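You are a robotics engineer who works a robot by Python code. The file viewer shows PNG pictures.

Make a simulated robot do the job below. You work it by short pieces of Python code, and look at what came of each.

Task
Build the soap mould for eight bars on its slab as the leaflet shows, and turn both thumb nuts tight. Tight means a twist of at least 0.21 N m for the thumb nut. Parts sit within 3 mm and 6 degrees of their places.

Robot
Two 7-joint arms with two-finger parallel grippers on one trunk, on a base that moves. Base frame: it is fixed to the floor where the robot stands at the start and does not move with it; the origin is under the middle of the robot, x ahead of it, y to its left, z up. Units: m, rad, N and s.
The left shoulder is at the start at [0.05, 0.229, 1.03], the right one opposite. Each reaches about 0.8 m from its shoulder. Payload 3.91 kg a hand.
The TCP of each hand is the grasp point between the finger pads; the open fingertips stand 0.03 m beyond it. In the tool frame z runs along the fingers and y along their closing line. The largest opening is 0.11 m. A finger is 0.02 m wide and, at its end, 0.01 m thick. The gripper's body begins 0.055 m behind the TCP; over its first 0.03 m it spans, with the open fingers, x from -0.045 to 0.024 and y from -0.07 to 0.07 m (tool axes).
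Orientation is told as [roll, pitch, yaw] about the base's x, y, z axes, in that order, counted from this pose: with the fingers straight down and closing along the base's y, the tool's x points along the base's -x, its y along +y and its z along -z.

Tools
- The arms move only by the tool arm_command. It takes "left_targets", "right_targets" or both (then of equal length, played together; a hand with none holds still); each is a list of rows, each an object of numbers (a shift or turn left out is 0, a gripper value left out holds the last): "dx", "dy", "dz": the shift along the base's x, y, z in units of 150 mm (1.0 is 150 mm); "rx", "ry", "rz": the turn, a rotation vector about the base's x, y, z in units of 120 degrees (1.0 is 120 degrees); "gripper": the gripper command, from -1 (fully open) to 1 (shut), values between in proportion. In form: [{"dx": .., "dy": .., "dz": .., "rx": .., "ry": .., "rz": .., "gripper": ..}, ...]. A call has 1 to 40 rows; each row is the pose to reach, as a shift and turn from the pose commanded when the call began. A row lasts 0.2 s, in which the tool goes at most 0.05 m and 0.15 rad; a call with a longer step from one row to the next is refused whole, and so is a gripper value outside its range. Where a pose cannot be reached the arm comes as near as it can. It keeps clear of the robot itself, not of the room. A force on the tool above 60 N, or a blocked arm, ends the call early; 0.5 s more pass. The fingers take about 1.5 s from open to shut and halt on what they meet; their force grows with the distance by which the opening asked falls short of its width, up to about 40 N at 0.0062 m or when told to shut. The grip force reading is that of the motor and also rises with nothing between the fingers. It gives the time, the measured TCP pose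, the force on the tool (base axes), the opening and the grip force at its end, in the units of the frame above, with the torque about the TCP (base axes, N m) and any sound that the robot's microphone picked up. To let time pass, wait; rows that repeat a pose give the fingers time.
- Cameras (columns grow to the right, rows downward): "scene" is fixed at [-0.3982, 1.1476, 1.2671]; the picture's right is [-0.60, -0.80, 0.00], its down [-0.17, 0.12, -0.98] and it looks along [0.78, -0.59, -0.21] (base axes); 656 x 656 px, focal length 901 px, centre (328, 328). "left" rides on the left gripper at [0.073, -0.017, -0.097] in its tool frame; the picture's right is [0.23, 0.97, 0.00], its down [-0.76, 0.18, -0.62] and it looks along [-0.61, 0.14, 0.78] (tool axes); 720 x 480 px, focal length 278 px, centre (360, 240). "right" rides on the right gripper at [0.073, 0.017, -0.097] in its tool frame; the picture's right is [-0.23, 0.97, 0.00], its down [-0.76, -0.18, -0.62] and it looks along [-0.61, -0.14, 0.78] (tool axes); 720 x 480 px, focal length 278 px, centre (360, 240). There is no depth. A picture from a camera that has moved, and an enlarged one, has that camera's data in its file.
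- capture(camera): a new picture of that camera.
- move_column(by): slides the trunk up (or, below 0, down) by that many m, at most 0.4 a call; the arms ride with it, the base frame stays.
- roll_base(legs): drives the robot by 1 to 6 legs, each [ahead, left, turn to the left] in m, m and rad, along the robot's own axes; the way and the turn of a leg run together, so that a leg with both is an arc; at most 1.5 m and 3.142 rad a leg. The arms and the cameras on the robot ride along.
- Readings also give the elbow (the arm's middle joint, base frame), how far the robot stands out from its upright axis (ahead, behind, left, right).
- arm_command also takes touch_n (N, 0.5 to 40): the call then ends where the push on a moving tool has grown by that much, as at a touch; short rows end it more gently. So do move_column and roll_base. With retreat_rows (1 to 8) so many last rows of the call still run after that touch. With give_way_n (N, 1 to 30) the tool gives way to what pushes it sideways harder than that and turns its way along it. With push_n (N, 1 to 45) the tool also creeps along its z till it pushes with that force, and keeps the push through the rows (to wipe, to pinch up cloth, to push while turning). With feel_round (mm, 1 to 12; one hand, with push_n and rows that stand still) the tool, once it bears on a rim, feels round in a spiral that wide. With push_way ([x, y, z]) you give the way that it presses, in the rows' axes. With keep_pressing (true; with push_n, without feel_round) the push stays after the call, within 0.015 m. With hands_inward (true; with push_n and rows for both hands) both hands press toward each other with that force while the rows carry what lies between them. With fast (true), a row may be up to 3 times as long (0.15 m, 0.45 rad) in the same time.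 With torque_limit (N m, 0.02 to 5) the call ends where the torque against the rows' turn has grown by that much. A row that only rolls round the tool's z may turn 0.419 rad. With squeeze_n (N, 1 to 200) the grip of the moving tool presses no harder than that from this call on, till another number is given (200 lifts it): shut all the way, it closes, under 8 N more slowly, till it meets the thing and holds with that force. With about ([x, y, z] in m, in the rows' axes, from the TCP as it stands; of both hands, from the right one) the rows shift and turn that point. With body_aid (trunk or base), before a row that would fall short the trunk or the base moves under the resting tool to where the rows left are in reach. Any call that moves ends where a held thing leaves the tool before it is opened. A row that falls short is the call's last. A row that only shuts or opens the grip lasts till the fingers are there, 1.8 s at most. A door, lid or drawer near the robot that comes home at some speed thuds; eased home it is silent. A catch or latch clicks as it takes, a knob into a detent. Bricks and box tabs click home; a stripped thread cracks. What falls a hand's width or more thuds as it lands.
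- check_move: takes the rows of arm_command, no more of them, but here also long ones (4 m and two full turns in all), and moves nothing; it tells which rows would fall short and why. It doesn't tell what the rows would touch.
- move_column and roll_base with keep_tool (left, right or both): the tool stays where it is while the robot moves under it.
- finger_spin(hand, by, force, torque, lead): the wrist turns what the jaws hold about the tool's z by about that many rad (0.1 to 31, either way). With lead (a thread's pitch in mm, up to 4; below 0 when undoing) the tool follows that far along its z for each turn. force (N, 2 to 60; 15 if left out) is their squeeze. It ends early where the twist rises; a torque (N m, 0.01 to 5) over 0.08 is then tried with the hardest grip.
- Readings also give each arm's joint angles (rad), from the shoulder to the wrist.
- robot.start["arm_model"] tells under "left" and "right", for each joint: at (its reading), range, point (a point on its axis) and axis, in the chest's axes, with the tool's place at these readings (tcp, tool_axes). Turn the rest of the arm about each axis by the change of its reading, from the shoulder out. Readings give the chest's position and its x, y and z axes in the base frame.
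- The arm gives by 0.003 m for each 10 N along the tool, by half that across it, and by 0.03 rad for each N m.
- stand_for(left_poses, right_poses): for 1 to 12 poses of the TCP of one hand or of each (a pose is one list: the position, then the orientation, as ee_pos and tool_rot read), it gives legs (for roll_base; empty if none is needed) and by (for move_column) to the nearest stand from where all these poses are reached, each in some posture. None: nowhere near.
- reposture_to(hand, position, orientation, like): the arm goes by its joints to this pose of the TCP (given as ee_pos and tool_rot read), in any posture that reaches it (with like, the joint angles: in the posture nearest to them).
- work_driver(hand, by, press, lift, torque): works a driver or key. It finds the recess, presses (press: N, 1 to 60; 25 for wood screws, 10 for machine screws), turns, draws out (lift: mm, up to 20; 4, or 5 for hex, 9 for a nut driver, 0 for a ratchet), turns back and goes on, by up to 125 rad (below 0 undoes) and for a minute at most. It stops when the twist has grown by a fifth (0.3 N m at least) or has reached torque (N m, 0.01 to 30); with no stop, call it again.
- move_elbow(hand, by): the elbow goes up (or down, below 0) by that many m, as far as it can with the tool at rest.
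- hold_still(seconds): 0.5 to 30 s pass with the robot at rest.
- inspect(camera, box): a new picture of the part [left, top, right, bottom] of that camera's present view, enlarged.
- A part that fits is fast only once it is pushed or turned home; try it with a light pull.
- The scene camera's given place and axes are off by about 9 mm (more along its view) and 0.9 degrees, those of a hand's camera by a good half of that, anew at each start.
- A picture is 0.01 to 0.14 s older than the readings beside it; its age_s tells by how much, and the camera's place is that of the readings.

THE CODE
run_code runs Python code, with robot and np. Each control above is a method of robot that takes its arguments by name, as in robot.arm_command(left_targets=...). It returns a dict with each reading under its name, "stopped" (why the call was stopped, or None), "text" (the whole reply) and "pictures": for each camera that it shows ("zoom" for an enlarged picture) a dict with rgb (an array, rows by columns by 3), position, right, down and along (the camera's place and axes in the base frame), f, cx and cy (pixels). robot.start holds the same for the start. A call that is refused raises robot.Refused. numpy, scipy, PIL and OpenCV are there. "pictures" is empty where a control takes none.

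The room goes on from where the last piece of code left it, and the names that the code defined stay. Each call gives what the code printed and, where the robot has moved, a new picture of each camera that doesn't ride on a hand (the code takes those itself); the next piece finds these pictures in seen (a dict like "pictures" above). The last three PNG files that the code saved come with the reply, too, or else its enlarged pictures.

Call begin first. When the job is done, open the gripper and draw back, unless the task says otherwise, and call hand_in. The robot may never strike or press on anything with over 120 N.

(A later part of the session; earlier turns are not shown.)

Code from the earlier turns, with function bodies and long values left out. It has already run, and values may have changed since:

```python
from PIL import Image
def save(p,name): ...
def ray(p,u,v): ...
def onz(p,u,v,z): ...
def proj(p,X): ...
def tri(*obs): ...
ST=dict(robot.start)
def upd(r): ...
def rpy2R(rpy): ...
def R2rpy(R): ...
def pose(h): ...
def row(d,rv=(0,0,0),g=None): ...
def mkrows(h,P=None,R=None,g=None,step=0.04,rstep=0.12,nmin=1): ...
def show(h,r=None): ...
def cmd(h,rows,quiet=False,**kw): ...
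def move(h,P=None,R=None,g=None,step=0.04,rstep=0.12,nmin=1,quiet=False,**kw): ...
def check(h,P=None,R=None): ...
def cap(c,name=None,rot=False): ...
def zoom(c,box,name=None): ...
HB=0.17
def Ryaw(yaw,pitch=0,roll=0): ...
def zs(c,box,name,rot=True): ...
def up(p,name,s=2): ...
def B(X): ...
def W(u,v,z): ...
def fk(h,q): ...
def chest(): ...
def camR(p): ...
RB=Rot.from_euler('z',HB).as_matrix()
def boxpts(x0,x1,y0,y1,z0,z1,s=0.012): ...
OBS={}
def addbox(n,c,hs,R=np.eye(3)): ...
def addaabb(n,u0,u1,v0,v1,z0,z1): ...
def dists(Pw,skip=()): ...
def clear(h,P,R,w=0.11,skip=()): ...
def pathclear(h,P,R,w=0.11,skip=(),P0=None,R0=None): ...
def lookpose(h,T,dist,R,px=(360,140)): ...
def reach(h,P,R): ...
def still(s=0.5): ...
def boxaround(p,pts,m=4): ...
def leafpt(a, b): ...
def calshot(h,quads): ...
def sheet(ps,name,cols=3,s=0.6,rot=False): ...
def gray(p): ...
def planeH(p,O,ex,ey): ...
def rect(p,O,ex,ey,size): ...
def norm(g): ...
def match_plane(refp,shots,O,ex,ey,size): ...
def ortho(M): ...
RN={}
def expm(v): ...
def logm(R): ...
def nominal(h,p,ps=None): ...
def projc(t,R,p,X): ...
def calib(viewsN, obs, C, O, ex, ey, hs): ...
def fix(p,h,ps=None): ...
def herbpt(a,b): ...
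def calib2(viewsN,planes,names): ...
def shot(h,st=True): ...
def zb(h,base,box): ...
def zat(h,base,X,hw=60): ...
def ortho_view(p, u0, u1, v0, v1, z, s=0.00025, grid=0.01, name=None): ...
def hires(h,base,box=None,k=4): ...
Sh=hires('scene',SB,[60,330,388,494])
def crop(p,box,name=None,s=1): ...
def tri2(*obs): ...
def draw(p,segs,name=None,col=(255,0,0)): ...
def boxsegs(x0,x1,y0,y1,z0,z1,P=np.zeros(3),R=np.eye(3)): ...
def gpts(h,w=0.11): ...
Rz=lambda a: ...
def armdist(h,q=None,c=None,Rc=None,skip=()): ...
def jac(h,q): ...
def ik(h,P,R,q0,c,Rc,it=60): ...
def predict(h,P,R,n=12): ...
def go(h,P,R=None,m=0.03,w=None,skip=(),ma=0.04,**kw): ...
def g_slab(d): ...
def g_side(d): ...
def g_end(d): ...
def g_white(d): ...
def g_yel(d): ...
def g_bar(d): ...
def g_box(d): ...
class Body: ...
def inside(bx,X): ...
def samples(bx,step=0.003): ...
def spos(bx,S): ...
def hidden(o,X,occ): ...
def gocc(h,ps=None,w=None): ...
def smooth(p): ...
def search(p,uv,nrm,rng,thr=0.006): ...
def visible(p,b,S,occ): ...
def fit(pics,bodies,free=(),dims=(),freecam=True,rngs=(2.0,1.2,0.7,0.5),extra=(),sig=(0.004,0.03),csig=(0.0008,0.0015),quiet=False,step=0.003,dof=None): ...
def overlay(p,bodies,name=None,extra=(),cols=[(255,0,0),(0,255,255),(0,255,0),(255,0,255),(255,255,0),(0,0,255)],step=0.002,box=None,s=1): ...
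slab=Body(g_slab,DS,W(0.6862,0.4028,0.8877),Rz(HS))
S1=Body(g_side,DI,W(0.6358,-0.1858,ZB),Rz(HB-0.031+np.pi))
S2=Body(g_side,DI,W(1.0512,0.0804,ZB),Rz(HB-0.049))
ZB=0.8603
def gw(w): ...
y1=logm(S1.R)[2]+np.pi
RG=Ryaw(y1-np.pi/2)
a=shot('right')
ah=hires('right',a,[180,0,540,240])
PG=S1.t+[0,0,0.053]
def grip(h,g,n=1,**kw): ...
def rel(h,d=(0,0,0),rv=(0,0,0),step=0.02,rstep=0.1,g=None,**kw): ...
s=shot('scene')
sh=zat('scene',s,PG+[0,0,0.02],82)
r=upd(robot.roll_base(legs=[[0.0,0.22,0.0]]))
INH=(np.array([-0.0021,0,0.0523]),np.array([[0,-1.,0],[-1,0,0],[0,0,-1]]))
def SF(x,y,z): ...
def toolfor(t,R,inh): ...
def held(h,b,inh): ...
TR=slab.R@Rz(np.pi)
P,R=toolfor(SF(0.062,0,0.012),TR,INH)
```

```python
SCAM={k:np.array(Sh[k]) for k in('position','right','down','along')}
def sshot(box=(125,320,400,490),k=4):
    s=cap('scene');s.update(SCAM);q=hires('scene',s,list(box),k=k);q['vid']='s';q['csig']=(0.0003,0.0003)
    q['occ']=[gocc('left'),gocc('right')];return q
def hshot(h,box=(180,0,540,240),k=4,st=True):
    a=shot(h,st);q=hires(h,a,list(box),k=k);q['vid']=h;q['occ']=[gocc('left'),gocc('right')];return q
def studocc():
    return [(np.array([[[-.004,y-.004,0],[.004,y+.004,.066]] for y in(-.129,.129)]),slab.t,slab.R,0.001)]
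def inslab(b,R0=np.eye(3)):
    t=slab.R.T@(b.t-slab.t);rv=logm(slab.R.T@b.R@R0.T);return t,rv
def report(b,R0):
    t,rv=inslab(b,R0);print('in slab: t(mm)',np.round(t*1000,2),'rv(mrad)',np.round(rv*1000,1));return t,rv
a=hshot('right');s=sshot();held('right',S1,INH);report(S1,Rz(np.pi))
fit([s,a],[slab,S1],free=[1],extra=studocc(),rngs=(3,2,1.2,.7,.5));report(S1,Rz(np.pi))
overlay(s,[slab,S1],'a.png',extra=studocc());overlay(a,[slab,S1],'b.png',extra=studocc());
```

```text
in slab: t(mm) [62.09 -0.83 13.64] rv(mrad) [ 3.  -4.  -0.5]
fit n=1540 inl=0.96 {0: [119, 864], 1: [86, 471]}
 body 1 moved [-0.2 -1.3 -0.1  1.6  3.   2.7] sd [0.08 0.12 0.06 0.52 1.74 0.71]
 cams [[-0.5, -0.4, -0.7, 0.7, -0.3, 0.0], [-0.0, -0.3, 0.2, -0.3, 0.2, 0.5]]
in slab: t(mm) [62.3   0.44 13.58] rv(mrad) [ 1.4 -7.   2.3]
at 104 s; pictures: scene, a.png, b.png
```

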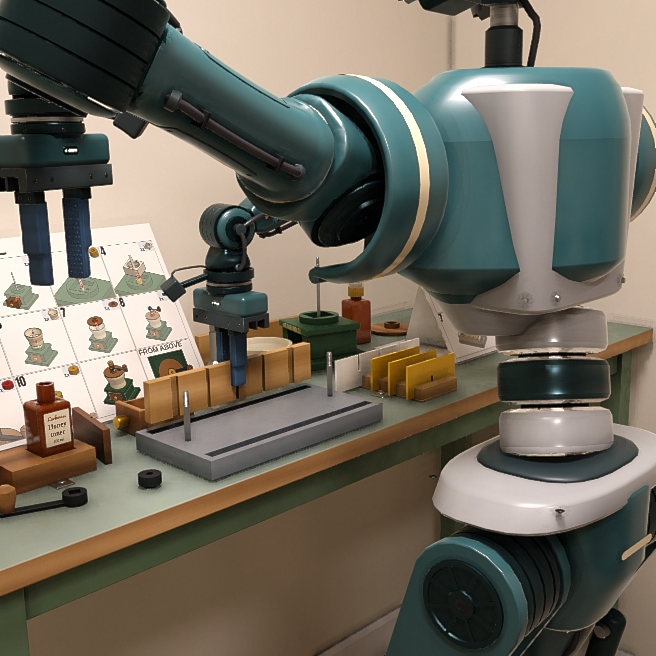

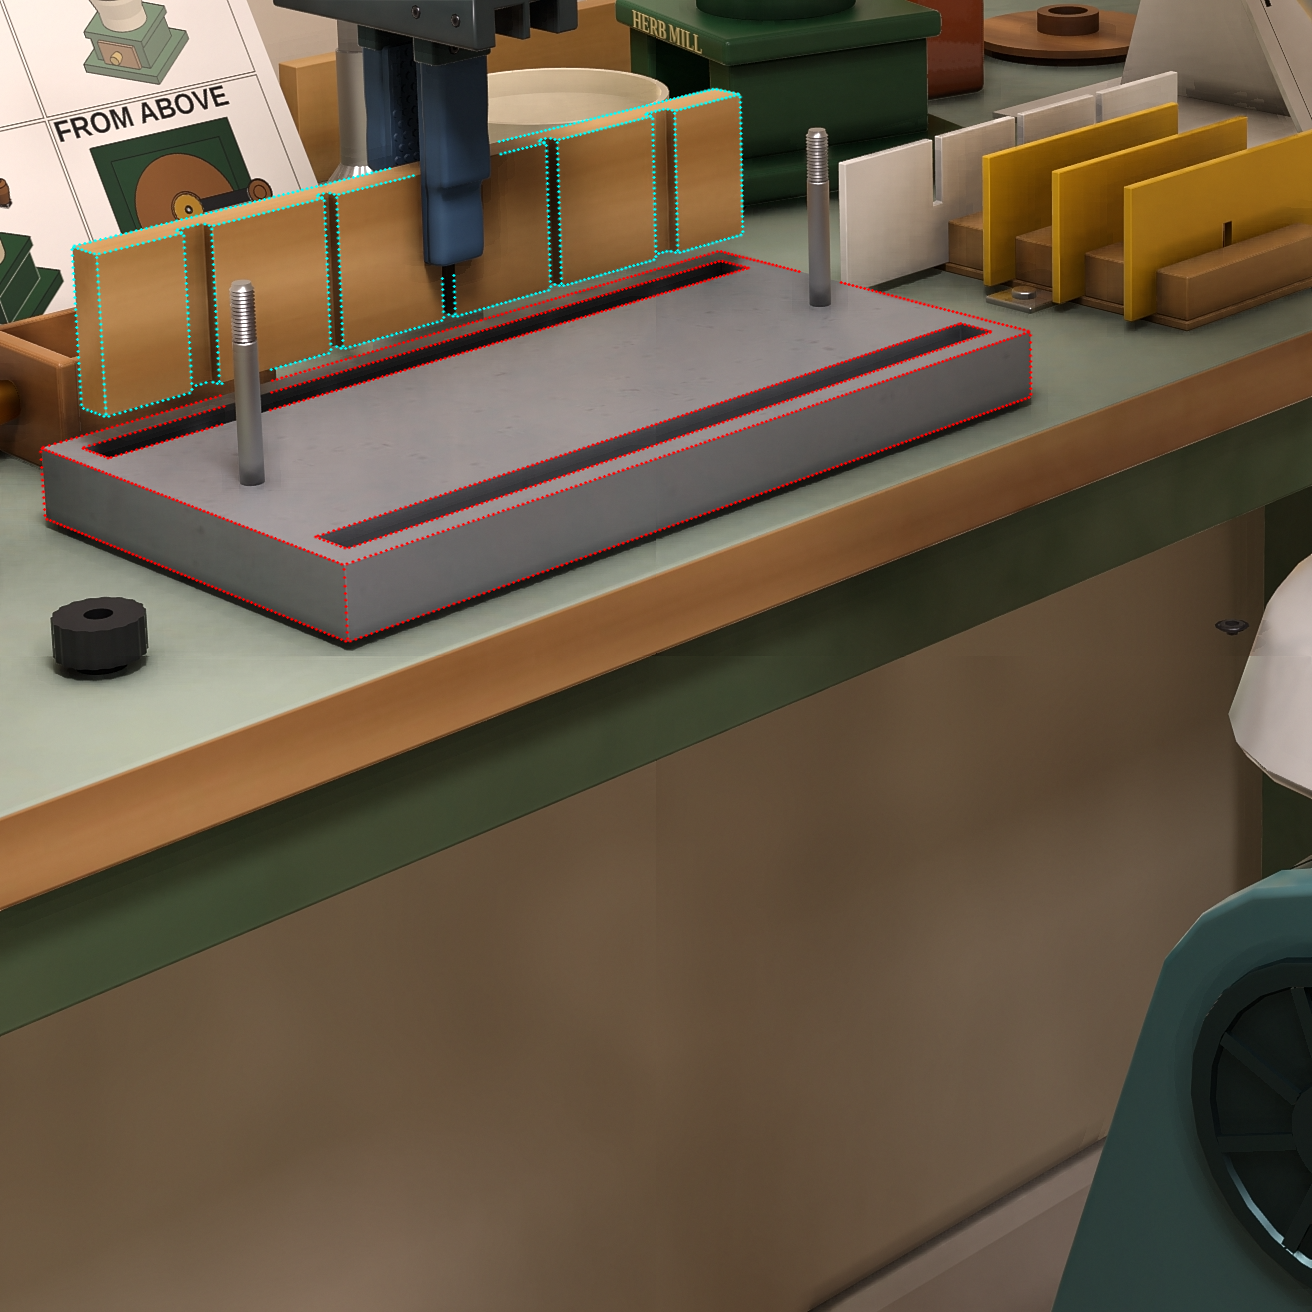

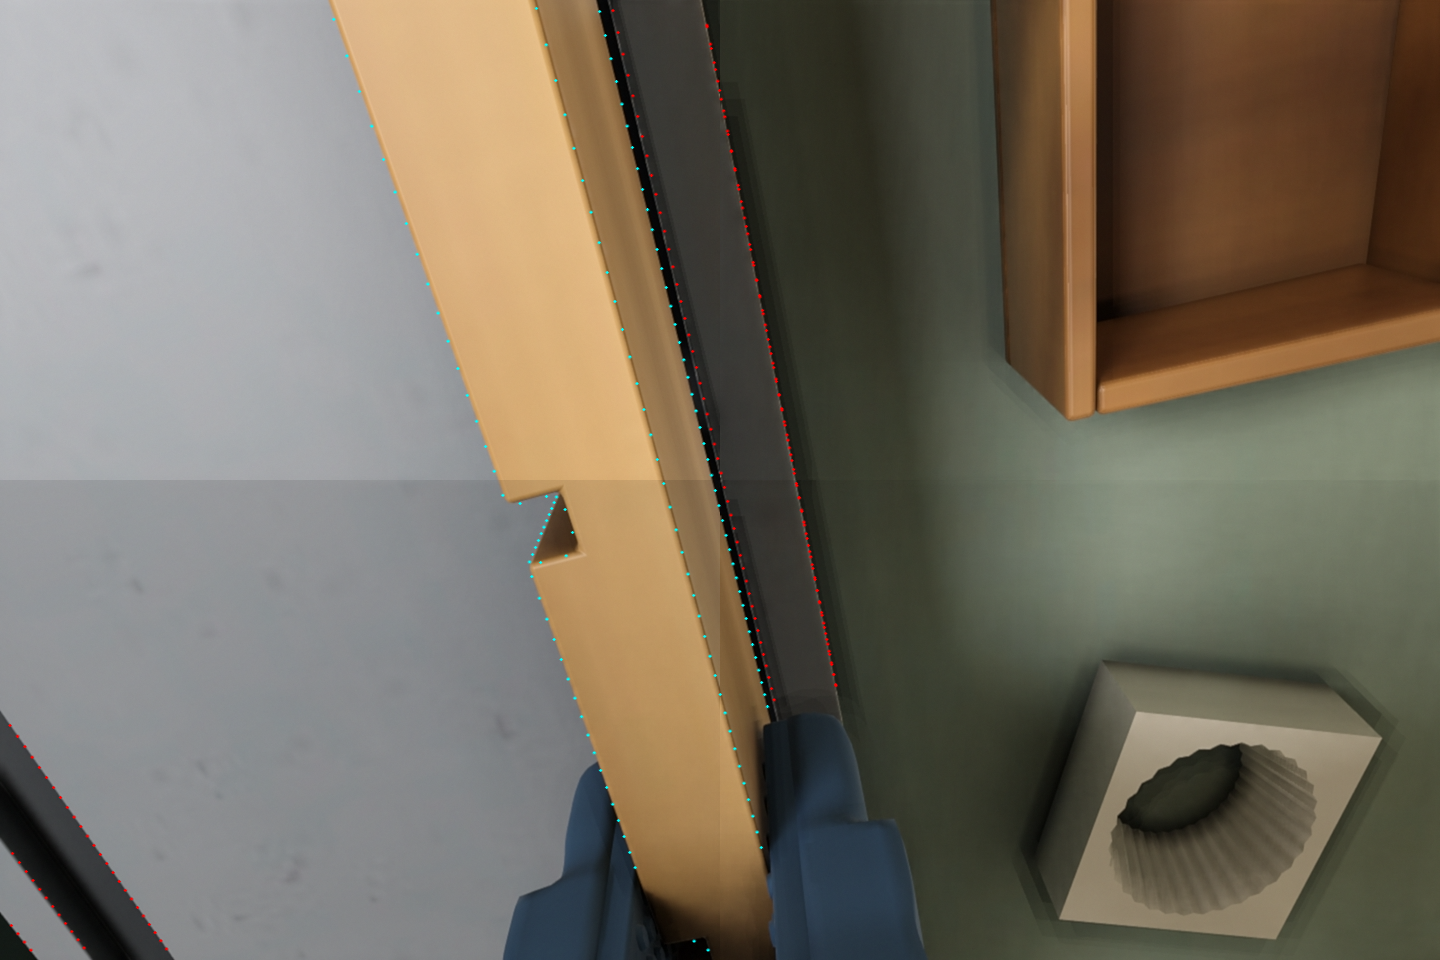

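```python
def sshot(box=(110,322,400,486),k=4):
    s=cap('scene');s.update(SCAM);q=hires('scene',s,list(box),k=k);q['vid']='s';q['csig']=(0.0003,0.0003)
    q['occ']=[gocc('left'),gocc('right')];return q
def correct(h,b,t,R0,gain=1.0,rot=(1,1,1),**kw):
    """shift and turn the hand so that body b (as measured) comes to slab pose t,R0"""
    P,R=pose(h);rv=slab.R@((slab.R.T@logm(slab.R@R0@b.R.T))*np.array(rot))*gain
    d=SF(*t)-(P+expm(rv)@(b.t-P))
    r=rel(h,d,rv,**kw)
    b.t=SF(*t);b.R=expm(rv)@b.R
    return r
def measure(h,b,statics,R0,box=(180,0,540,240),rngs=(2,1.2,.7,.5),pics=False,more=(),sbox=(110,322,400,486),**kw):
    global LAST
    a=hshot(h,box);s=sshot(sbox);LAST=[s,a]+[hshot(*m,st=False) for m in more]
    fit(LAST,statics+[b],free=[len(statics)],extra=studocc(),rngs=rngs,**kw)
    if pics:
        for p,n in zip(LAST,'abc'): overlay(p,statics+[b],n+'.png',extra=studocc())
    return report(b,R0)
correct('right',S1,(0.062,0,0.003),Rz(np.pi),step=0.004)
measure('right',S1,[slab],Rz(np.pi));
```

```text
right t=105.3 p [0.6692 0.5223 0.9436] rpy [-0.003 -0.004 -1.427] F [-0.5, 0.0, -2.2] T [0.01, -0.02, -0.04] w 0.0138 gf 40.1 stop: None
fit n=1340 inl=0.96 {0: [103, 678], 1: [86, 473]}
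 body 1 moved [ 0.2  0.9 -0.8  5.8  9.6 -6.6] sd [0.12 0.12 0.06 0.51 2.18 0.72]
 cams [[0.3, -1.5, -0.4, 0.8, -0.2, 0.4], [-0.0, -0.3, 0.2, -0.3, 0.2, 0.5]]
in slab: t(mm) [61.82 -0.87  2.19] rv(mrad) [-5.8 -9.6 -6.6]
at 106 s; pictures: scene, 308_zoom.png, 310_zoom.png, 311_zoom.png
```

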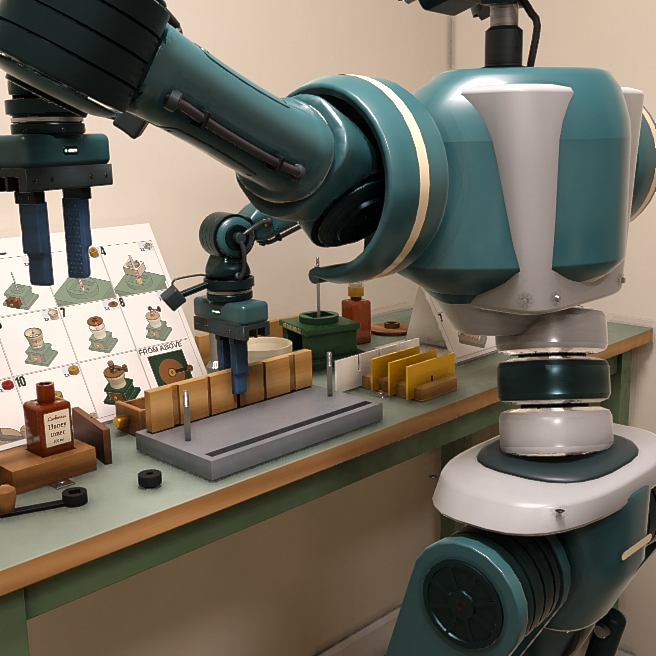

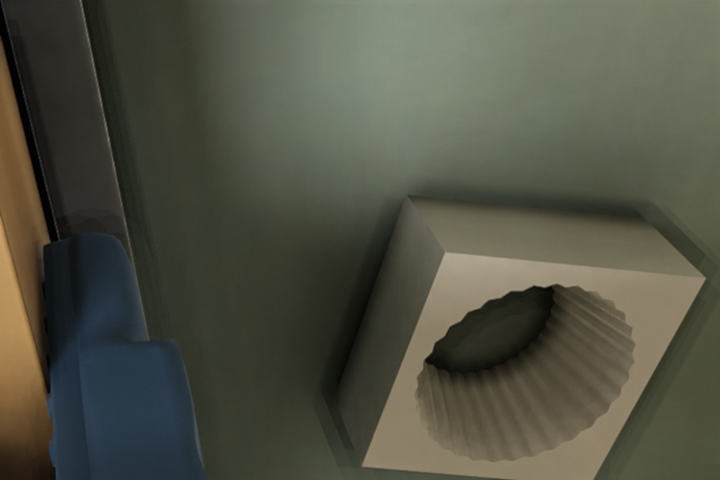

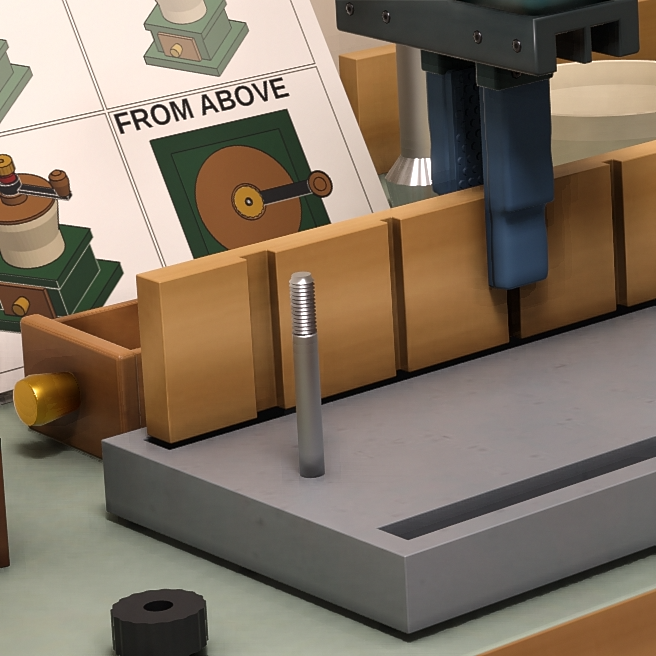

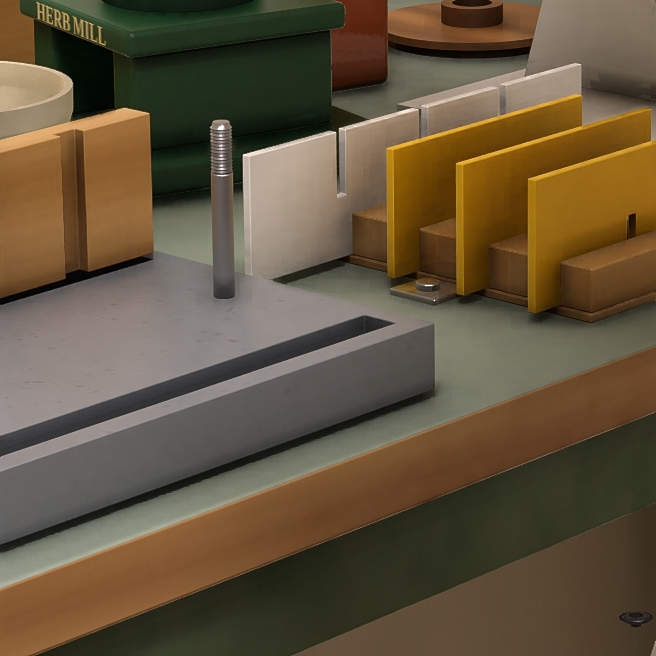

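```python
def tiny(): Image.fromarray(np.zeros((8,8,3),np.uint8)).save('z.png')
for i in range(4):
    correct('right',S1,(0.062,0,0.003),Rz(np.pi),step=0.004)
    measure('right',S1,[slab],Rz(np.pi),quiet=True);print(ST['right_joint angles'],ST['right_tool_rot'],ST['chest position'])
tiny()
```

```text
right t=106.5 p [0.6711 0.5248 0.9412] rpy [-0.008  0.003 -1.417] F [-0.5, -1.0, -1.8] T [0.03, 0.02, 0.0] w 0.0138 gf 40.1 stop: None
in slab: t(mm) [61.12  0.26  2.89] rv(mrad) [0.7 4.3 2.8]
[1.599, 0.113, -1.908, 1.45, -1.491, 1.243, -0.251] [-0.008, 0.003, -1.417] [0.2298, 0.4277, 1.226]
right t=107.4 p [0.67   0.5242 0.9426] rpy [-0.008  0.003 -1.417] F [0.6, -0.2, -1.1] T [0.02, 0.0, -0.01] w 0.0138 gf 39.6 stop: None
in slab: t(mm) [61.92 -0.59  2.36] rv(mrad) [0.7 4.5 2.4]
[1.599, 0.115, -1.908, 1.447, -1.491, 1.241, -0.253] [-0.008, 0.003, -1.417] [0.2298, 0.4276, 1.226]
right t=108.4 p [0.669  0.5235 0.9439] rpy [-0.006  0.003 -1.417] F [-0.8, 0.1, -1.1] T [-0.01, 0.02, 0.07] w 0.0138 gf 40.1 stop: None
in slab: t(mm) [61.99 -0.58  3.93] rv(mrad) [0.7 4.1 2.7]
[1.6, 0.117, -1.906, 1.449, -1.489, 1.244, -0.253] [-0.008, 0.003, -1.417] [0.2298, 0.4276, 1.226]
right t=109.6 p [0.6686 0.5252 0.9433] rpy [-0.002  0.009 -1.427] F [0.0, -0.3, -2.0] T [0.0, -0.01, -0.03] w 0.0138 gf 40.4 stop: None
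in slab: t(mm) [62.21  0.93  2.93] rv(mrad) [ 6.7 -3.6 -6.8]
[1.599, 0.117, -1.908, 1.454, -1.496, 1.236, -0.239] [-0.002, 0.009, -1.427] [0.2298, 0.4276, 1.226]
at 110 s; pictures: scene, z.png
```

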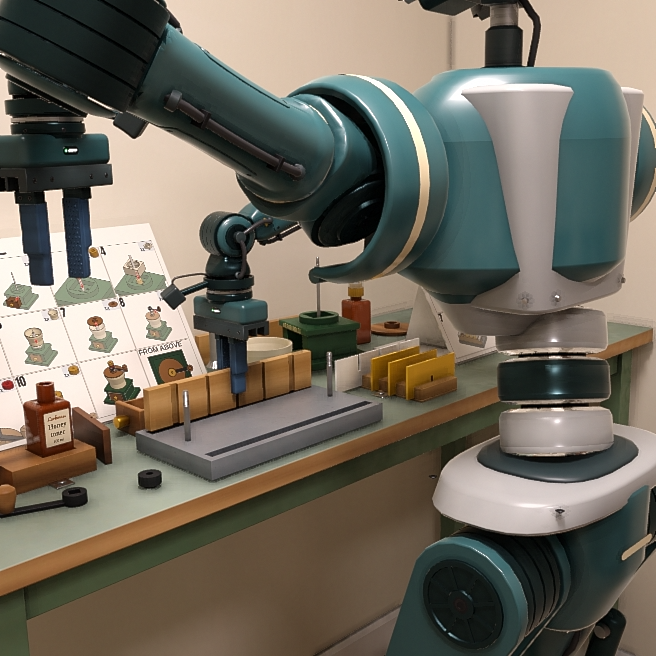

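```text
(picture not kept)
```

```python
def correct(h,b,t,R0,gain=1.0,rot=(1,1,1),kick=None,lift=0.003,**kw):
    P,R=pose(h);rv=slab.R@((slab.R.T@logm(slab.R@R0@b.R.T))*np.array(rot))*gain
    d=SF(*t)-(P+expm(rv)@(b.t-P))
    if kick is None: r=rel(h,d,rv,**kw)
    else:
        kk=slab.R@np.array(kick);kw.pop('step',None);up_=np.array([0,0,lift])
        r=cmd(h,[row(d+up_,rv+kk),row(d+up_,rv+kk),row(d+up_*.5,rv+kk*.5),row(d,rv),row(d,rv)],**kw)
    b.t=SF(*t);b.R=expm(rv)@b.R
    return r
for i in range(4):
    correct('right',S1,(0.062,0,0.003),Rz(np.pi),kick=(0.015,0.02,0.03),lift=0.004,quiet=True)
    measure('right',S1,[slab],Rz(np.pi),quiet=True);print(ST['right_joint angles'])
tiny()
```

```text
in slab: t(mm) [62.31  0.33  2.7 ] rv(mrad) [-2.2  1.3  6.5]
[1.599, 0.112, -1.908, 1.445, -1.492, 1.244, -0.255]
in slab: t(mm) [62.36  0.46  3.07] rv(mrad) [-5.  -1.   0.3]
[1.6, 0.11, -1.909, 1.445, -1.496, 1.246, -0.244]
in slab: t(mm) [61.77 -0.94  2.56] rv(mrad) [ 5.  -5.3 -5.2]
[1.6, 0.122, -1.908, 1.463, -1.503, 1.234, -0.236]
in slab: t(mm) [60.64  1.37  3.19] rv(mrad) [-3.4  6.7  2.8]
[1.597, 0.108, -1.904, 1.443, -1.489, 1.25, -0.251]
at 117 s; pictures: scene, z.png
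```

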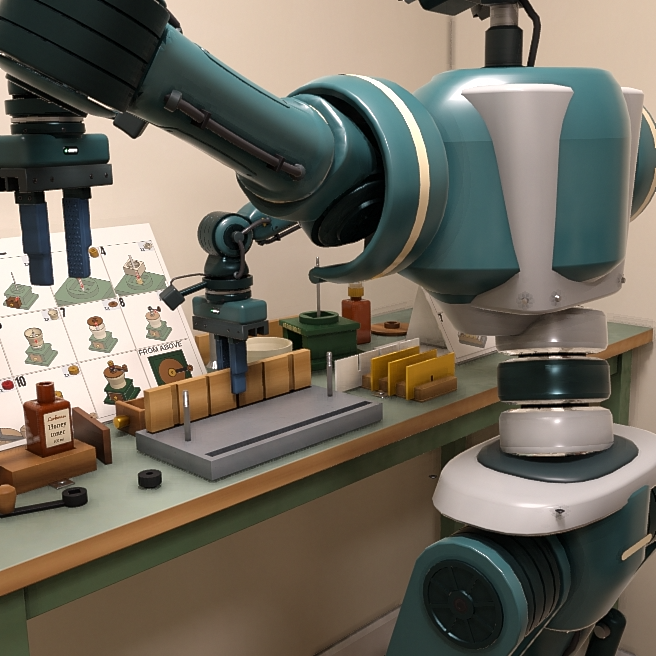

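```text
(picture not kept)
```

```python
def nudge(h,b,t,R0,gain=0.6,rgain=0.6,rot=(1,1,1),**kw):
    P,R=pose(h);rv=slab.R@((slab.R.T@logm(slab.R@R0@b.R.T))*np.array(rot))*rgain
    dt=(SF(*t)-b.t)*gain
    d=b.t+dt-(P+expm(rv)@(b.t-P))
    r=rel(h,d,rv,step=0.004,quiet=True,**kw)
    b.t=b.t+dt;b.R=expm(rv)@b.R
    return r
def servo(h,b,statics,t,R0,ok,n=10,**kw):
    for i in range(n):
        tt,rv=inslab(b,R0)
        if i>0 or kw.get('trust',True):
            if ok(tt-np.array(t),rv): return True
        nudge(h,b,t,R0)
        measure(h,b,statics,R0,quiet=True,**kw)
    tt,rv=inslab(b,R0);return ok(tt-np.array(t),rv)
okS=lambda e,rv: abs(e[0])+abs(rv[2])*0.145<0.00045 and abs(e[1])<0.0005 and abs(rv[0])<0.008
good=servo('right',S1,[slab],(0.062,0,0.0025),Rz(np.pi),okS);print(good)
if good:
    r=rel('right',[0,0,-0.013],step=0.001,touch_n=4)
    measure('right',S1,[slab],Rz(np.pi),quiet=True,rngs=(4,3,2,1,.6))
    overlay(LAST[0],[slab,S1],'a.png',extra=studocc())
else: tiny()
```

```text
in slab: t(mm) [61.39 -0.38  3.2 ] rv(mrad) [2.7 0.2 2.2]
in slab: t(mm) [62.09  0.44  3.69] rv(mrad) [ 2.9 -0.2  3. ]
in slab: t(mm) [62.33  0.26  2.2 ] rv(mrad) [-3.4 -7.5 -5.5]
in slab: t(mm) [62.38 -0.86  1.96] rv(mrad) [-3.3  4.2 -6. ]
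in slab: t(mm) [61.72  0.09  2.6 ] rv(mrad) [2.8 0.  2.9]
in slab: t(mm) [62.37  0.86  1.97] rv(mrad) [2.8 1.5 3.2]
in slab: t(mm) [61.87  0.03  3.05] rv(mrad) [2.9 0.  3. ]
in slab: t(mm) [61.29  0.4   2.69] rv(mrad) [-3.2  0.2 -2.4]
in slab: t(mm) [62.5  -0.5   2.07] rv(mrad) [-3.5 -2.8 -2.8]
in slab: t(mm) [62.57 -0.56  2.11] rv(mrad) [-3.4 -3.3 -2.8]
False
at 127 s; pictures: scene, z.png
```

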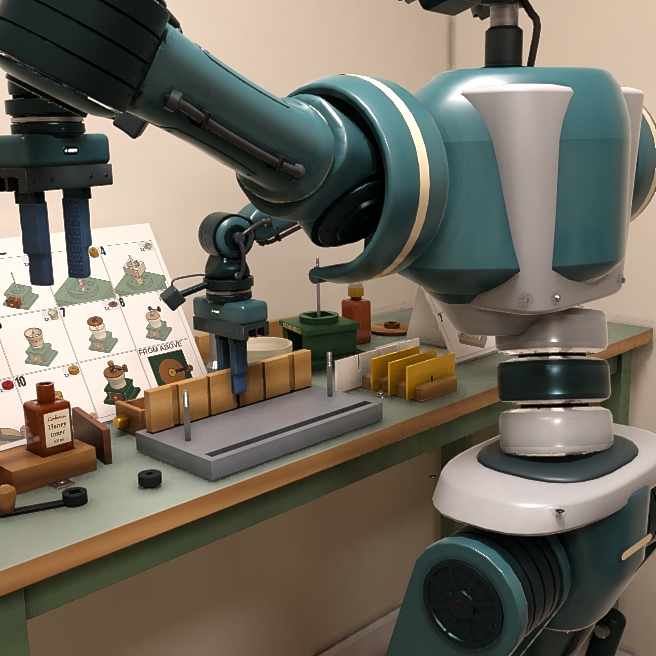

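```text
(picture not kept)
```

```python
okS=lambda e,rv: abs(e[0])+abs(rv[2])*0.145<0.00065 and abs(e[1])<0.0006
for i in range(6):
    nudge('right',S1,(0.062,0,0.002),Rz(np.pi),gain=0.6,rgain=0)
    t,rv=measure('right',S1,[slab],Rz(np.pi),quiet=True)
    if okS(t-np.array([0.062,0,0]),rv): break
r=rel('right',[0,0,-0.013],step=0.001,touch_n=4);print(r['text'][:0])
held('right',S1,INH)
measure('right',S1,[slab],Rz(np.pi),quiet=True,rngs=(3,2,1,.6))
overlay(LAST[0],[slab,S1],'a.png',extra=studocc());
```

```text
in slab: t(mm) [62.57 -0.54  2.11] rv(mrad) [-3.4 -3.6 -2.7]
in slab: t(mm) [62.1  -0.94  1.39] rv(mrad) [ -3.7 -16.3  -3.5]
in slab: t(mm) [61.77  0.3   0.98] rv(mrad) [-3.3  0.  -2.2]
right t=133.6 p [0.6702 0.5246 0.932 ] rpy [-0.003  0.003 -1.419] F [-0.3, 0.1, -0.3] T [0.1, 0.01, 0.01] w 0.0138 gf 39.7 stop: stopped in row 13 (right hand): the force on the tool changed by as much as was asked; the commanded pose now lies on the row's line, as far along as the tool got

in slab: t(mm) [61.77  0.61 -7.72] rv(mrad) [-0.6  0.3 -1.8]
at 134 s; pictures: scene, a.png
```

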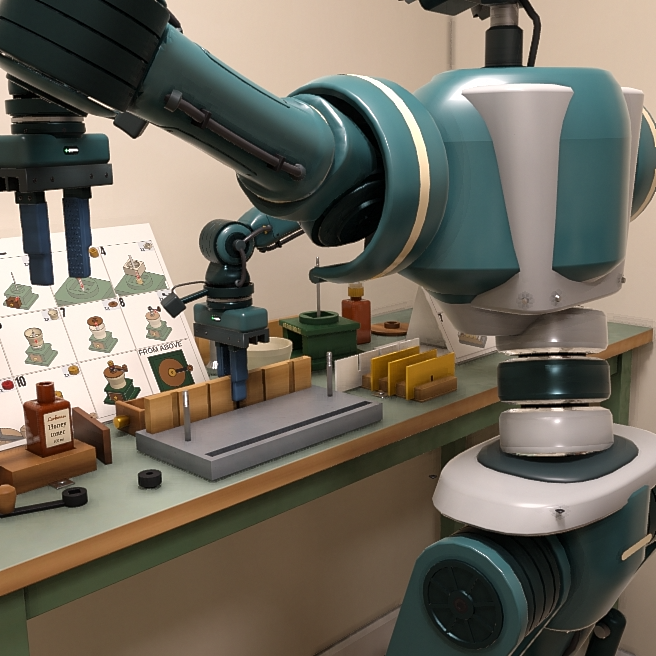

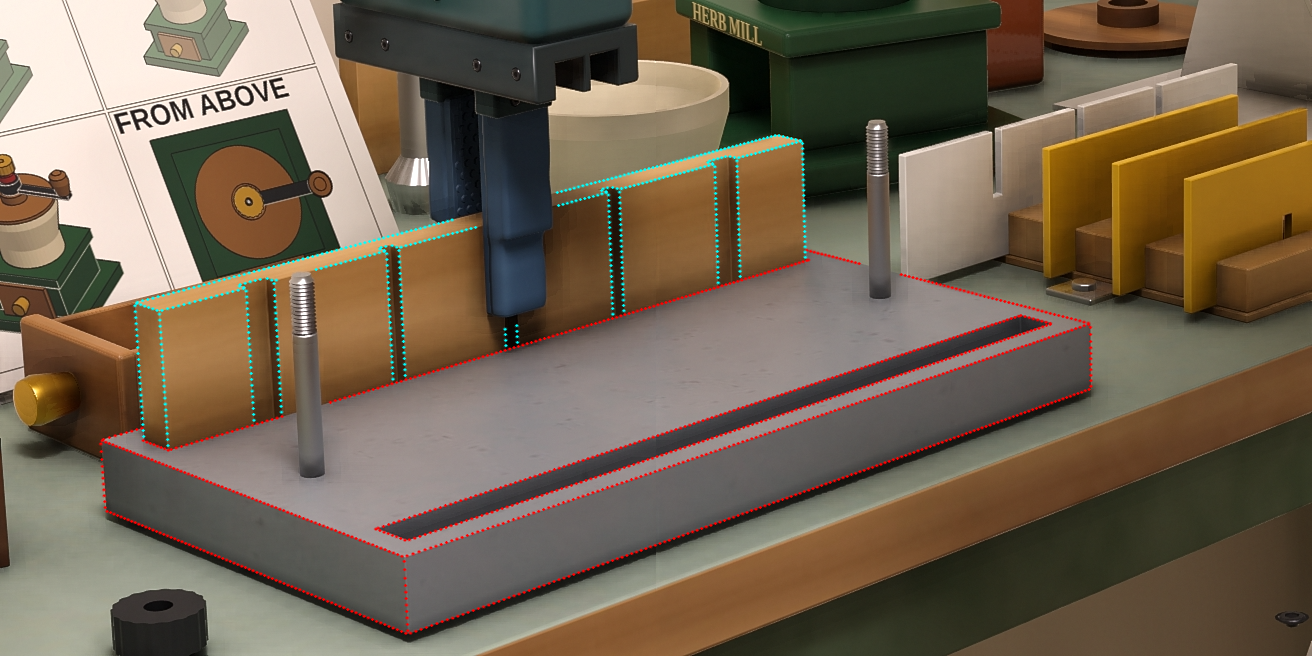

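```python
r=rel('right',[0,0,-0.005],step=0.001,touch_n=10)
grip('right',gw(0.034),n=2)
rel('right',[0,0,0.07],step=0.02)
measure('right',S1,[slab],Rz(np.pi),quiet=True)
overlay(LAST[0],[slab,S1],'a.png',extra=studocc());
def addbody(n,b):
    bx=b.boxes();lo=bx[:,0].min(0);hi=bx[:,1].max(0)
    addbox(n,B(b.t+b.R@((lo+hi)/2)),(hi-lo)/2,RB.T@b.R)
addbody('S1',S1)
s=cap('scene');s.update(SCAM)
c,Rc=chest()
def onplane(p,u,v,O,n):
    o,d=ray(p,u,v);return o+d*((O-o)@n)/(d@n)
for n,uv,y in[('hipmotor',(458,598),0.19),('hipfront',(418,570),0.19),('pelvisfront',(434,495),0.1),('pelvisfront0',(445,470),0.0),('thigh',(392,645),0.19),('chestfront',(425,290),0.1)]:
    X=Rc.T@(onplane(s,*uv,c+Rc[:,1]*y,Rc[:,1])-c);print(n,X)
```

```text
right t=135.8 p [0.6701 0.5246 0.932 ] rpy [-0.003  0.003 -1.419] F [0.4, -0.9, 0.2] T [0.1, 0.0, 0.03] w 0.0138 gf 39.9 stop: stopped in row 5 (right hand): the force on the tool changed by as much as was asked; the commanded pose now lies on the row's line, as far along as the tool got
right t=136.5 p [0.6685 0.5249 0.9329] rpy [-0.003  0.003 -1.419] F [0.0, -0.5, -0.8] T [-0.02, 0.01, -0.02] w 0.0335 gf 0.1 stop: None
right t=137.7 p [0.6679 0.5258 1.0029] rpy [-0.003  0.005 -1.419] F [0.1, -0.1, -0.2] T [0.02, 0.01, -0.01] w 0.0335 gf 0.1 stop: None
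in slab: t(mm) [61.65  0.69 -7.73] rv(mrad) [-0.1 -0.5 -0.9]
hipmotor [-0.0601  0.19   -0.3741]
hipfront [-0.0137  0.19   -0.3626]
pelvisfront [ 0.0374  0.1    -0.33  ]
pelvisfront0 [ 0.0985 -0.     -0.3476]
thigh [ 0.0188  0.19   -0.4547]
chestfront [ 0.0505  0.1    -0.1147]
at 138 s; pictures: scene, a.png
```

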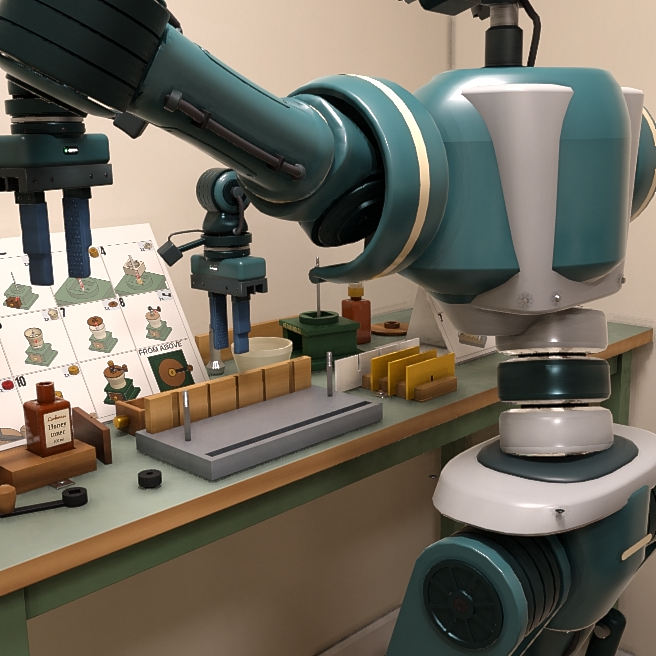

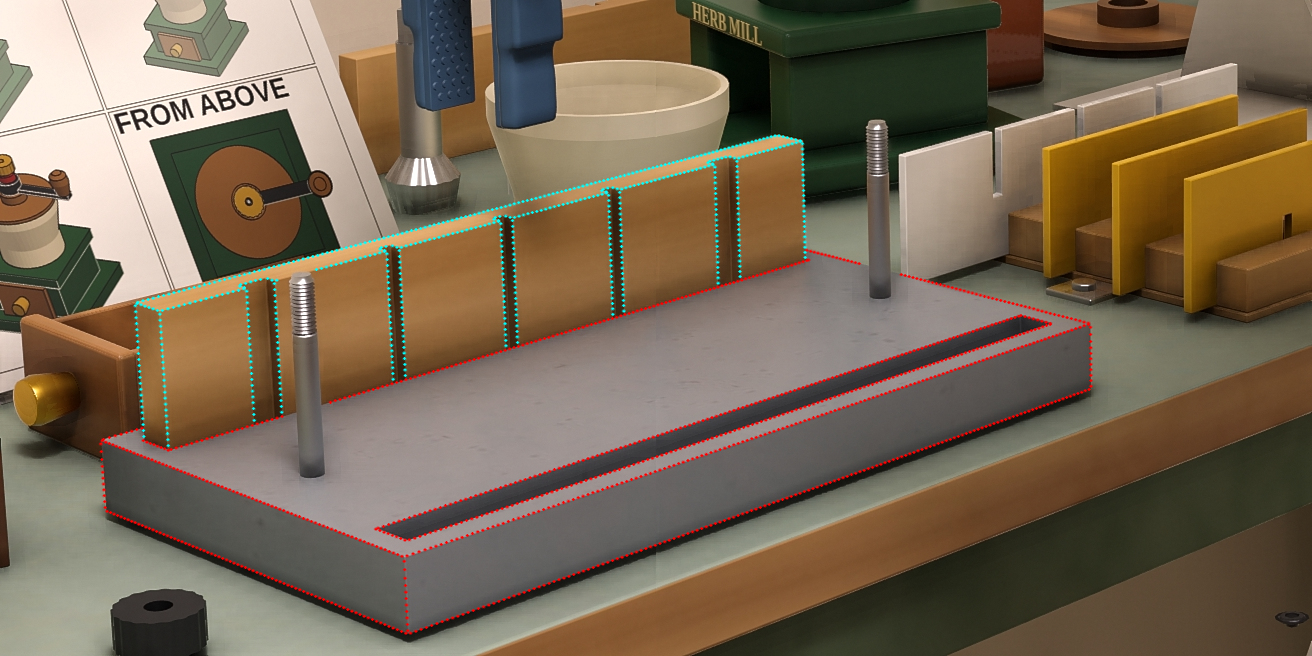

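```python
go('right',W(0.70,0.25,1.17))
r=upd(robot.roll_base(legs=[[0.10,0.0,0.0]])); still(); print(B(ST['robot x, y, heading']),ST['robot x, y, heading'],r['stopped'],ST['chest position'])
# left camera looks back along the bench edge at the hips
P=W(0.62,0.72,1.12);R=Ryaw(HB+0.2,0.6,-0.5)
print(B(R@RN['left'][:,2]),reach('left',P,R),pathclear('left',P,R))
s=cap('scene');save(zoom('scene',[300,380,576,656]),'a.png')
```

```text
right t=139.9 p [0.6473 0.3635 1.1718] rpy [-0.003  0.005 -1.42 ] F [0.3, 0.2, 0.1] T [0.0, 0.07, 0.0] w 0.0335 gf 0.0 stop: None
   B [0.6995 0.2487 1.1718] arm (0.276, 'elbow', 'soapleaf') q [2.018, 0.665, -1.665, 1.888, -1.178, 1.632, -0.344]
[0.3975 0.3854 0.165 ] [0.3266, 0.4471, 0.165] None [0.3289, 0.4427, 1.2252]
[ 0.1235 -0.2306 -0.9652] every row is in reach (0.114, 'toner')
at 142 s; pictures: scene, a.png
```

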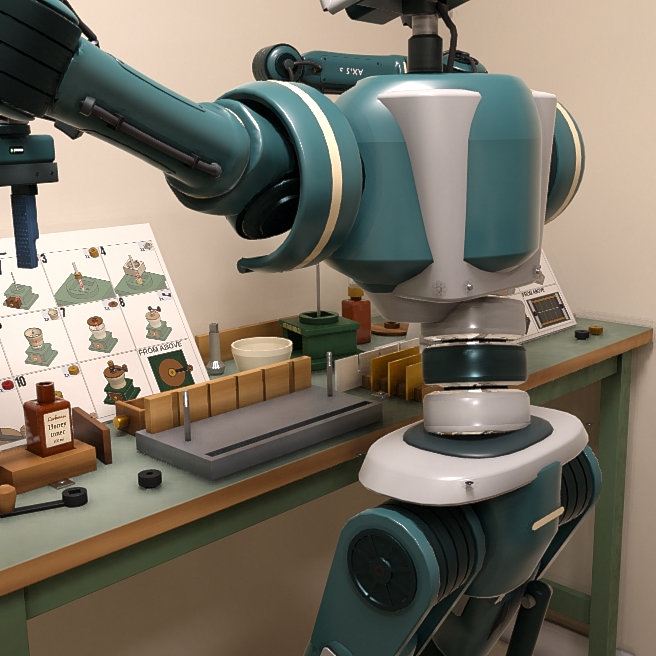

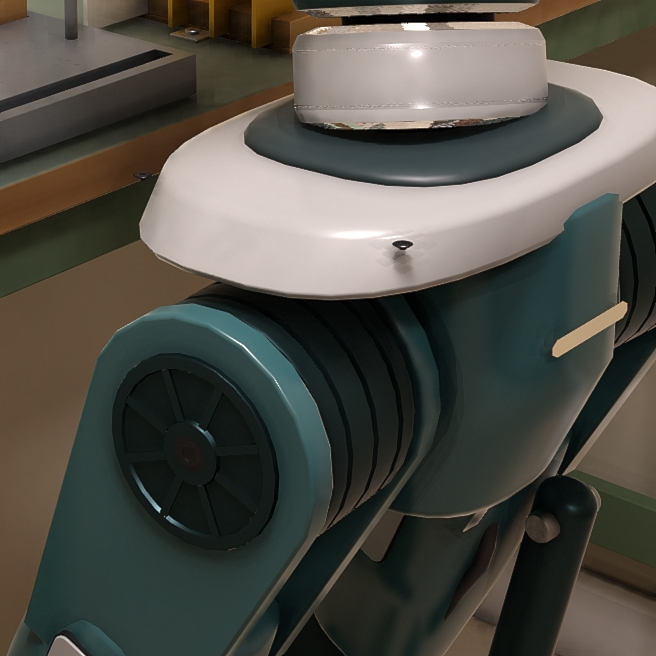

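```python
P=W(0.60,0.72,1.10);R=Ryaw(HB+0.0,0.5,-0.75)
go('left',P,R)
a=shot('left');up(a,'a.png');print(B(a['position']))
```

```text
left t=144.1 p [0.4699 0.8119 1.1011] rpy [-0.754  0.502  0.168] F [0.3, -0.1, 1.0] T [-0.01, 0.0, 0.01] w 0.0383 gf 0.0 stop: None
   B [0.6005 0.7207 1.1011] arm (0.159, 'wrist', 'toner') q [0.838, 1.967, -1.045, 2.159, -0.592, 1.557, -2.822]
[0.5776 0.7702 1.2085]
at 145 s; pictures: scene, a.png
```

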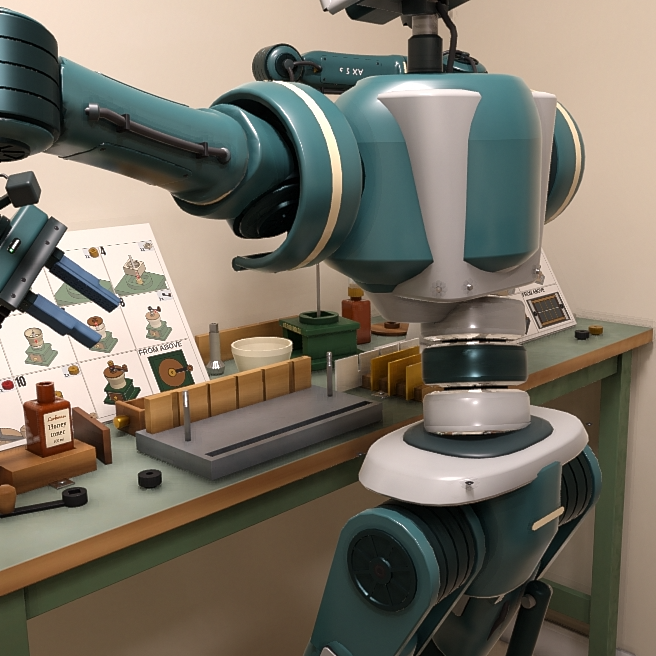

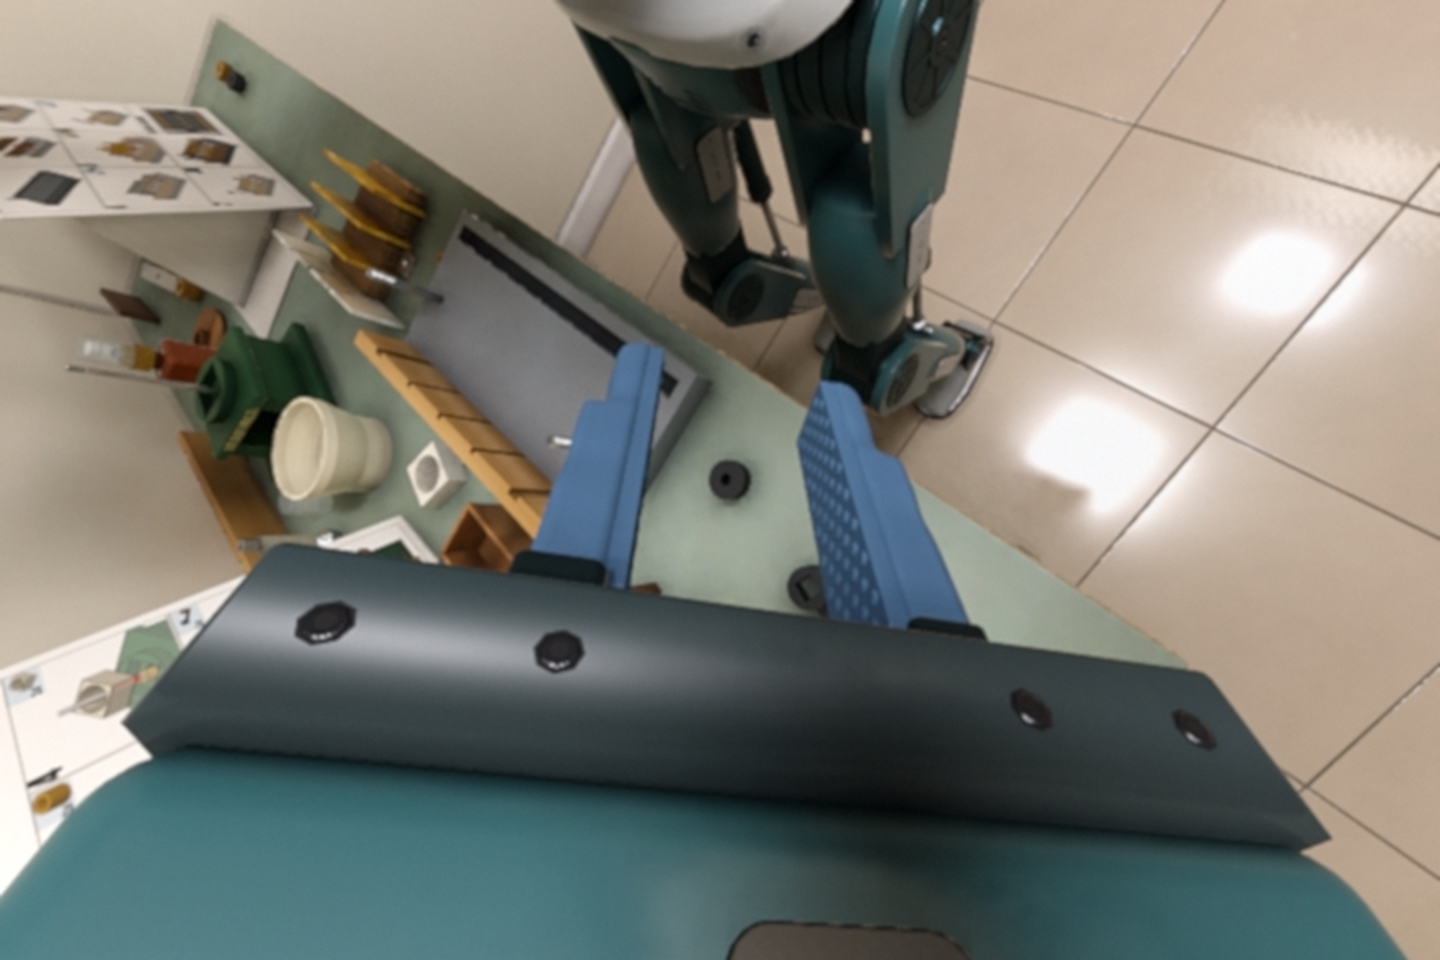

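```python
c,Rc=chest()
for n,uv,y in[('pelvis',(300,17),0.0),('pelvis',(325,32),0.08),('thighR',(320,85),-0.13),('kneeR',(342,145),-0.13),('thighL',(404,130),0.13)]:
    X=onplane(a,*uv,c+Rc[:,1]*y,Rc[:,1]);print(n,B(X),Rc.T@(X-c))
y2=logm(S2.R)[2]
RG=Ryaw(y2-np.pi/2);PG=S2.t+[0,0,0.053]
for du in(0,0.03,0.05,0.07):
  for tilt in(0,0.08):
    R=expm(W(0,-1,0)*tilt)@RG
    q,ok=ik('right',PG,R,ST['right_joint angles'],c+W(du,0,0),Rc);print(du,tilt,ok,q,armdist('right',q,c+W(du,0,0),Rc),clear('right',PG,R,0.036,skip=('S2','bench')))
```

```text
pelvis [0.4494 0.3803 0.9314] [ 0.0504  0.     -0.2938]
pelvis [0.4649 0.4602 0.9505] [ 0.0654  0.08   -0.2747]
thighR [0.4719 0.2502 0.7259] [ 0.0737 -0.13   -0.4993]
kneeR [0.5531 0.2496 0.5565] [ 0.1549 -0.13   -0.6687]
thighL [0.4843 0.5101 0.7525] [ 0.0844  0.13   -0.4727]
0 0 False [ 1.3722  0.1221 -1.7818  0.0649 -1.3343  1.3664 -1.6247] (0.031, 'wrist', 'back') (0.011, 'back')
0 0.08 True [ 1.4075  0.3147 -1.7716  0.4225 -1.4122  1.2467 -1.4227] (0.037, 'fore', 'rod') (0.015, 'back')
0.03 0 True [ 1.4372  0.4275 -1.8092  0.6545 -1.4097  1.2961 -1.3085] (0.022, 'wrist', 'back') (0.011, 'back')
0.03 0.08 True [ 1.4509  0.5076 -1.8158  0.8157 -1.4621  1.2021 -1.2185] (0.038, 'wrist', 'back') (0.015, 'back')
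0.05 0 True [ 1.4616  0.5289 -1.8319  0.8607 -1.4338  1.2701 -1.2045] (0.022, 'wrist', 'back') (0.011, 'back')
0.05 0.08 True [ 1.4715  0.5912 -1.8377  0.9844 -1.4911  1.1831 -1.1303] (0.037, 'wrist', 'back') (0.015, 'back')
0.07 0 True [ 1.4808  0.6088 -1.8501  1.0215 -1.4587  1.2506 -1.123 ] (0.022, 'wrist', 'back') (0.011, 'back')
0.07 0.08 True [ 1.4891  0.6621 -1.8563  1.1262 -1.5206  1.1685 -1.0557] (0.036, 'fore', 'soapleaf') (0.015, 'back')
at 145 s; pictures: none, as the robot has not moved
```

```python
HELD={'left':None,'right':None}
_gp=gpts
def gpts(h,w=0.11):
    X=_gp(h,w); return X if HELD[h] is None else np.vstack([X,HELD[h]])
def sethold(h,b,inh):
    if b is None: HELD[h]=None;return
    bx=b.boxes();lo=bx[:,0].min(0);hi=bx[:,1].max(0)
    HELD[h]=boxpts(lo[0],hi[0],lo[1],hi[1],lo[2],hi[2],0.008)@inh[1].T+inh[0]
go('left',W(0.62,0.76,1.17),Ryaw(HB+0.3,0))
r=upd(robot.roll_base(legs=[[0.05,0.0,0.0]])); still(); print(B(ST['robot x, y, heading']),r['stopped'])
RG=expm(W(0,-1,0)*0.05)@Ryaw(y2-np.pi/2)
go('right',W(1.0,0.12,1.16),RG,g=gw(0.036))
still()
go('right',PG+W(-0.006,0,0.12),RG,m=0.015,ma=0.02,step=0.02)
a=hshot('right');s=sshot((160,240,324,404))
t0=S2.t.copy();fit([a,s],[S2],free=[0],freecam=False,dof=[.003,.003,.0003,.0005,.0005,.01],extra=[]);print(B(S2.t),logm(S2.R))
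overlay(a,[S2],'a.png',s=0.6);up(cap('right'),'b.png',1)
```

```text
left t=146.6 p [0.4832 0.8554 1.1682] rpy [-0.003 -0.003  0.471] F [0.5, -0.5, 0.5] T [0.0, -0.02, -0.01] w 0.0383 gf 0.0 stop: None
   B [0.621  0.7613 1.1682] arm (0.291, 'upper', 'toner') q [0.859, 2.152, -0.517, 2.389, -1.012, 1.569, -2.395]
[0.4458 0.3808 0.166 ] None
right t=149.7 p [0.968  0.2883 1.1571] rpy [ 0.043  0.007 -1.452] F [-0.9, -0.1, 0.5] T [0.03, -0.01, 0.02] w 0.0358 gf 0.0 stop: None
   B [1.0028 0.1204 1.1571] arm (0.079, 'wrist', 'back') q [1.902, 0.677, -1.735, 1.278, -1.356, 1.648, -0.937]
right t=152.1 p [1.0165 0.2544 1.0324] rpy [ 0.049  0.004 -1.453] F [-0.7, 0.0, -0.3] T [-0.01, -0.02, 0.0] w 0.0358 gf 0.0 stop: None
   B [1.0449 0.0788 1.0324] arm (0.038, 'wrist', 'back') q [1.665, 0.648, -1.777, 1.079, -1.452, 1.431, -1.11]
fit n=565 inl=0.92 {0: [291, 274]}
 body 0 moved [ 0.6 -0.8 -0.9 -0.2 -0.1 -0.6] sd [0.03 0.19 0.06 0.42 0.45 0.4 ]
[1.0515 0.0795 0.8597] [-0.0002 -0.0014  0.1198]
at 153 s; pictures: scene, a.png, b.png
```

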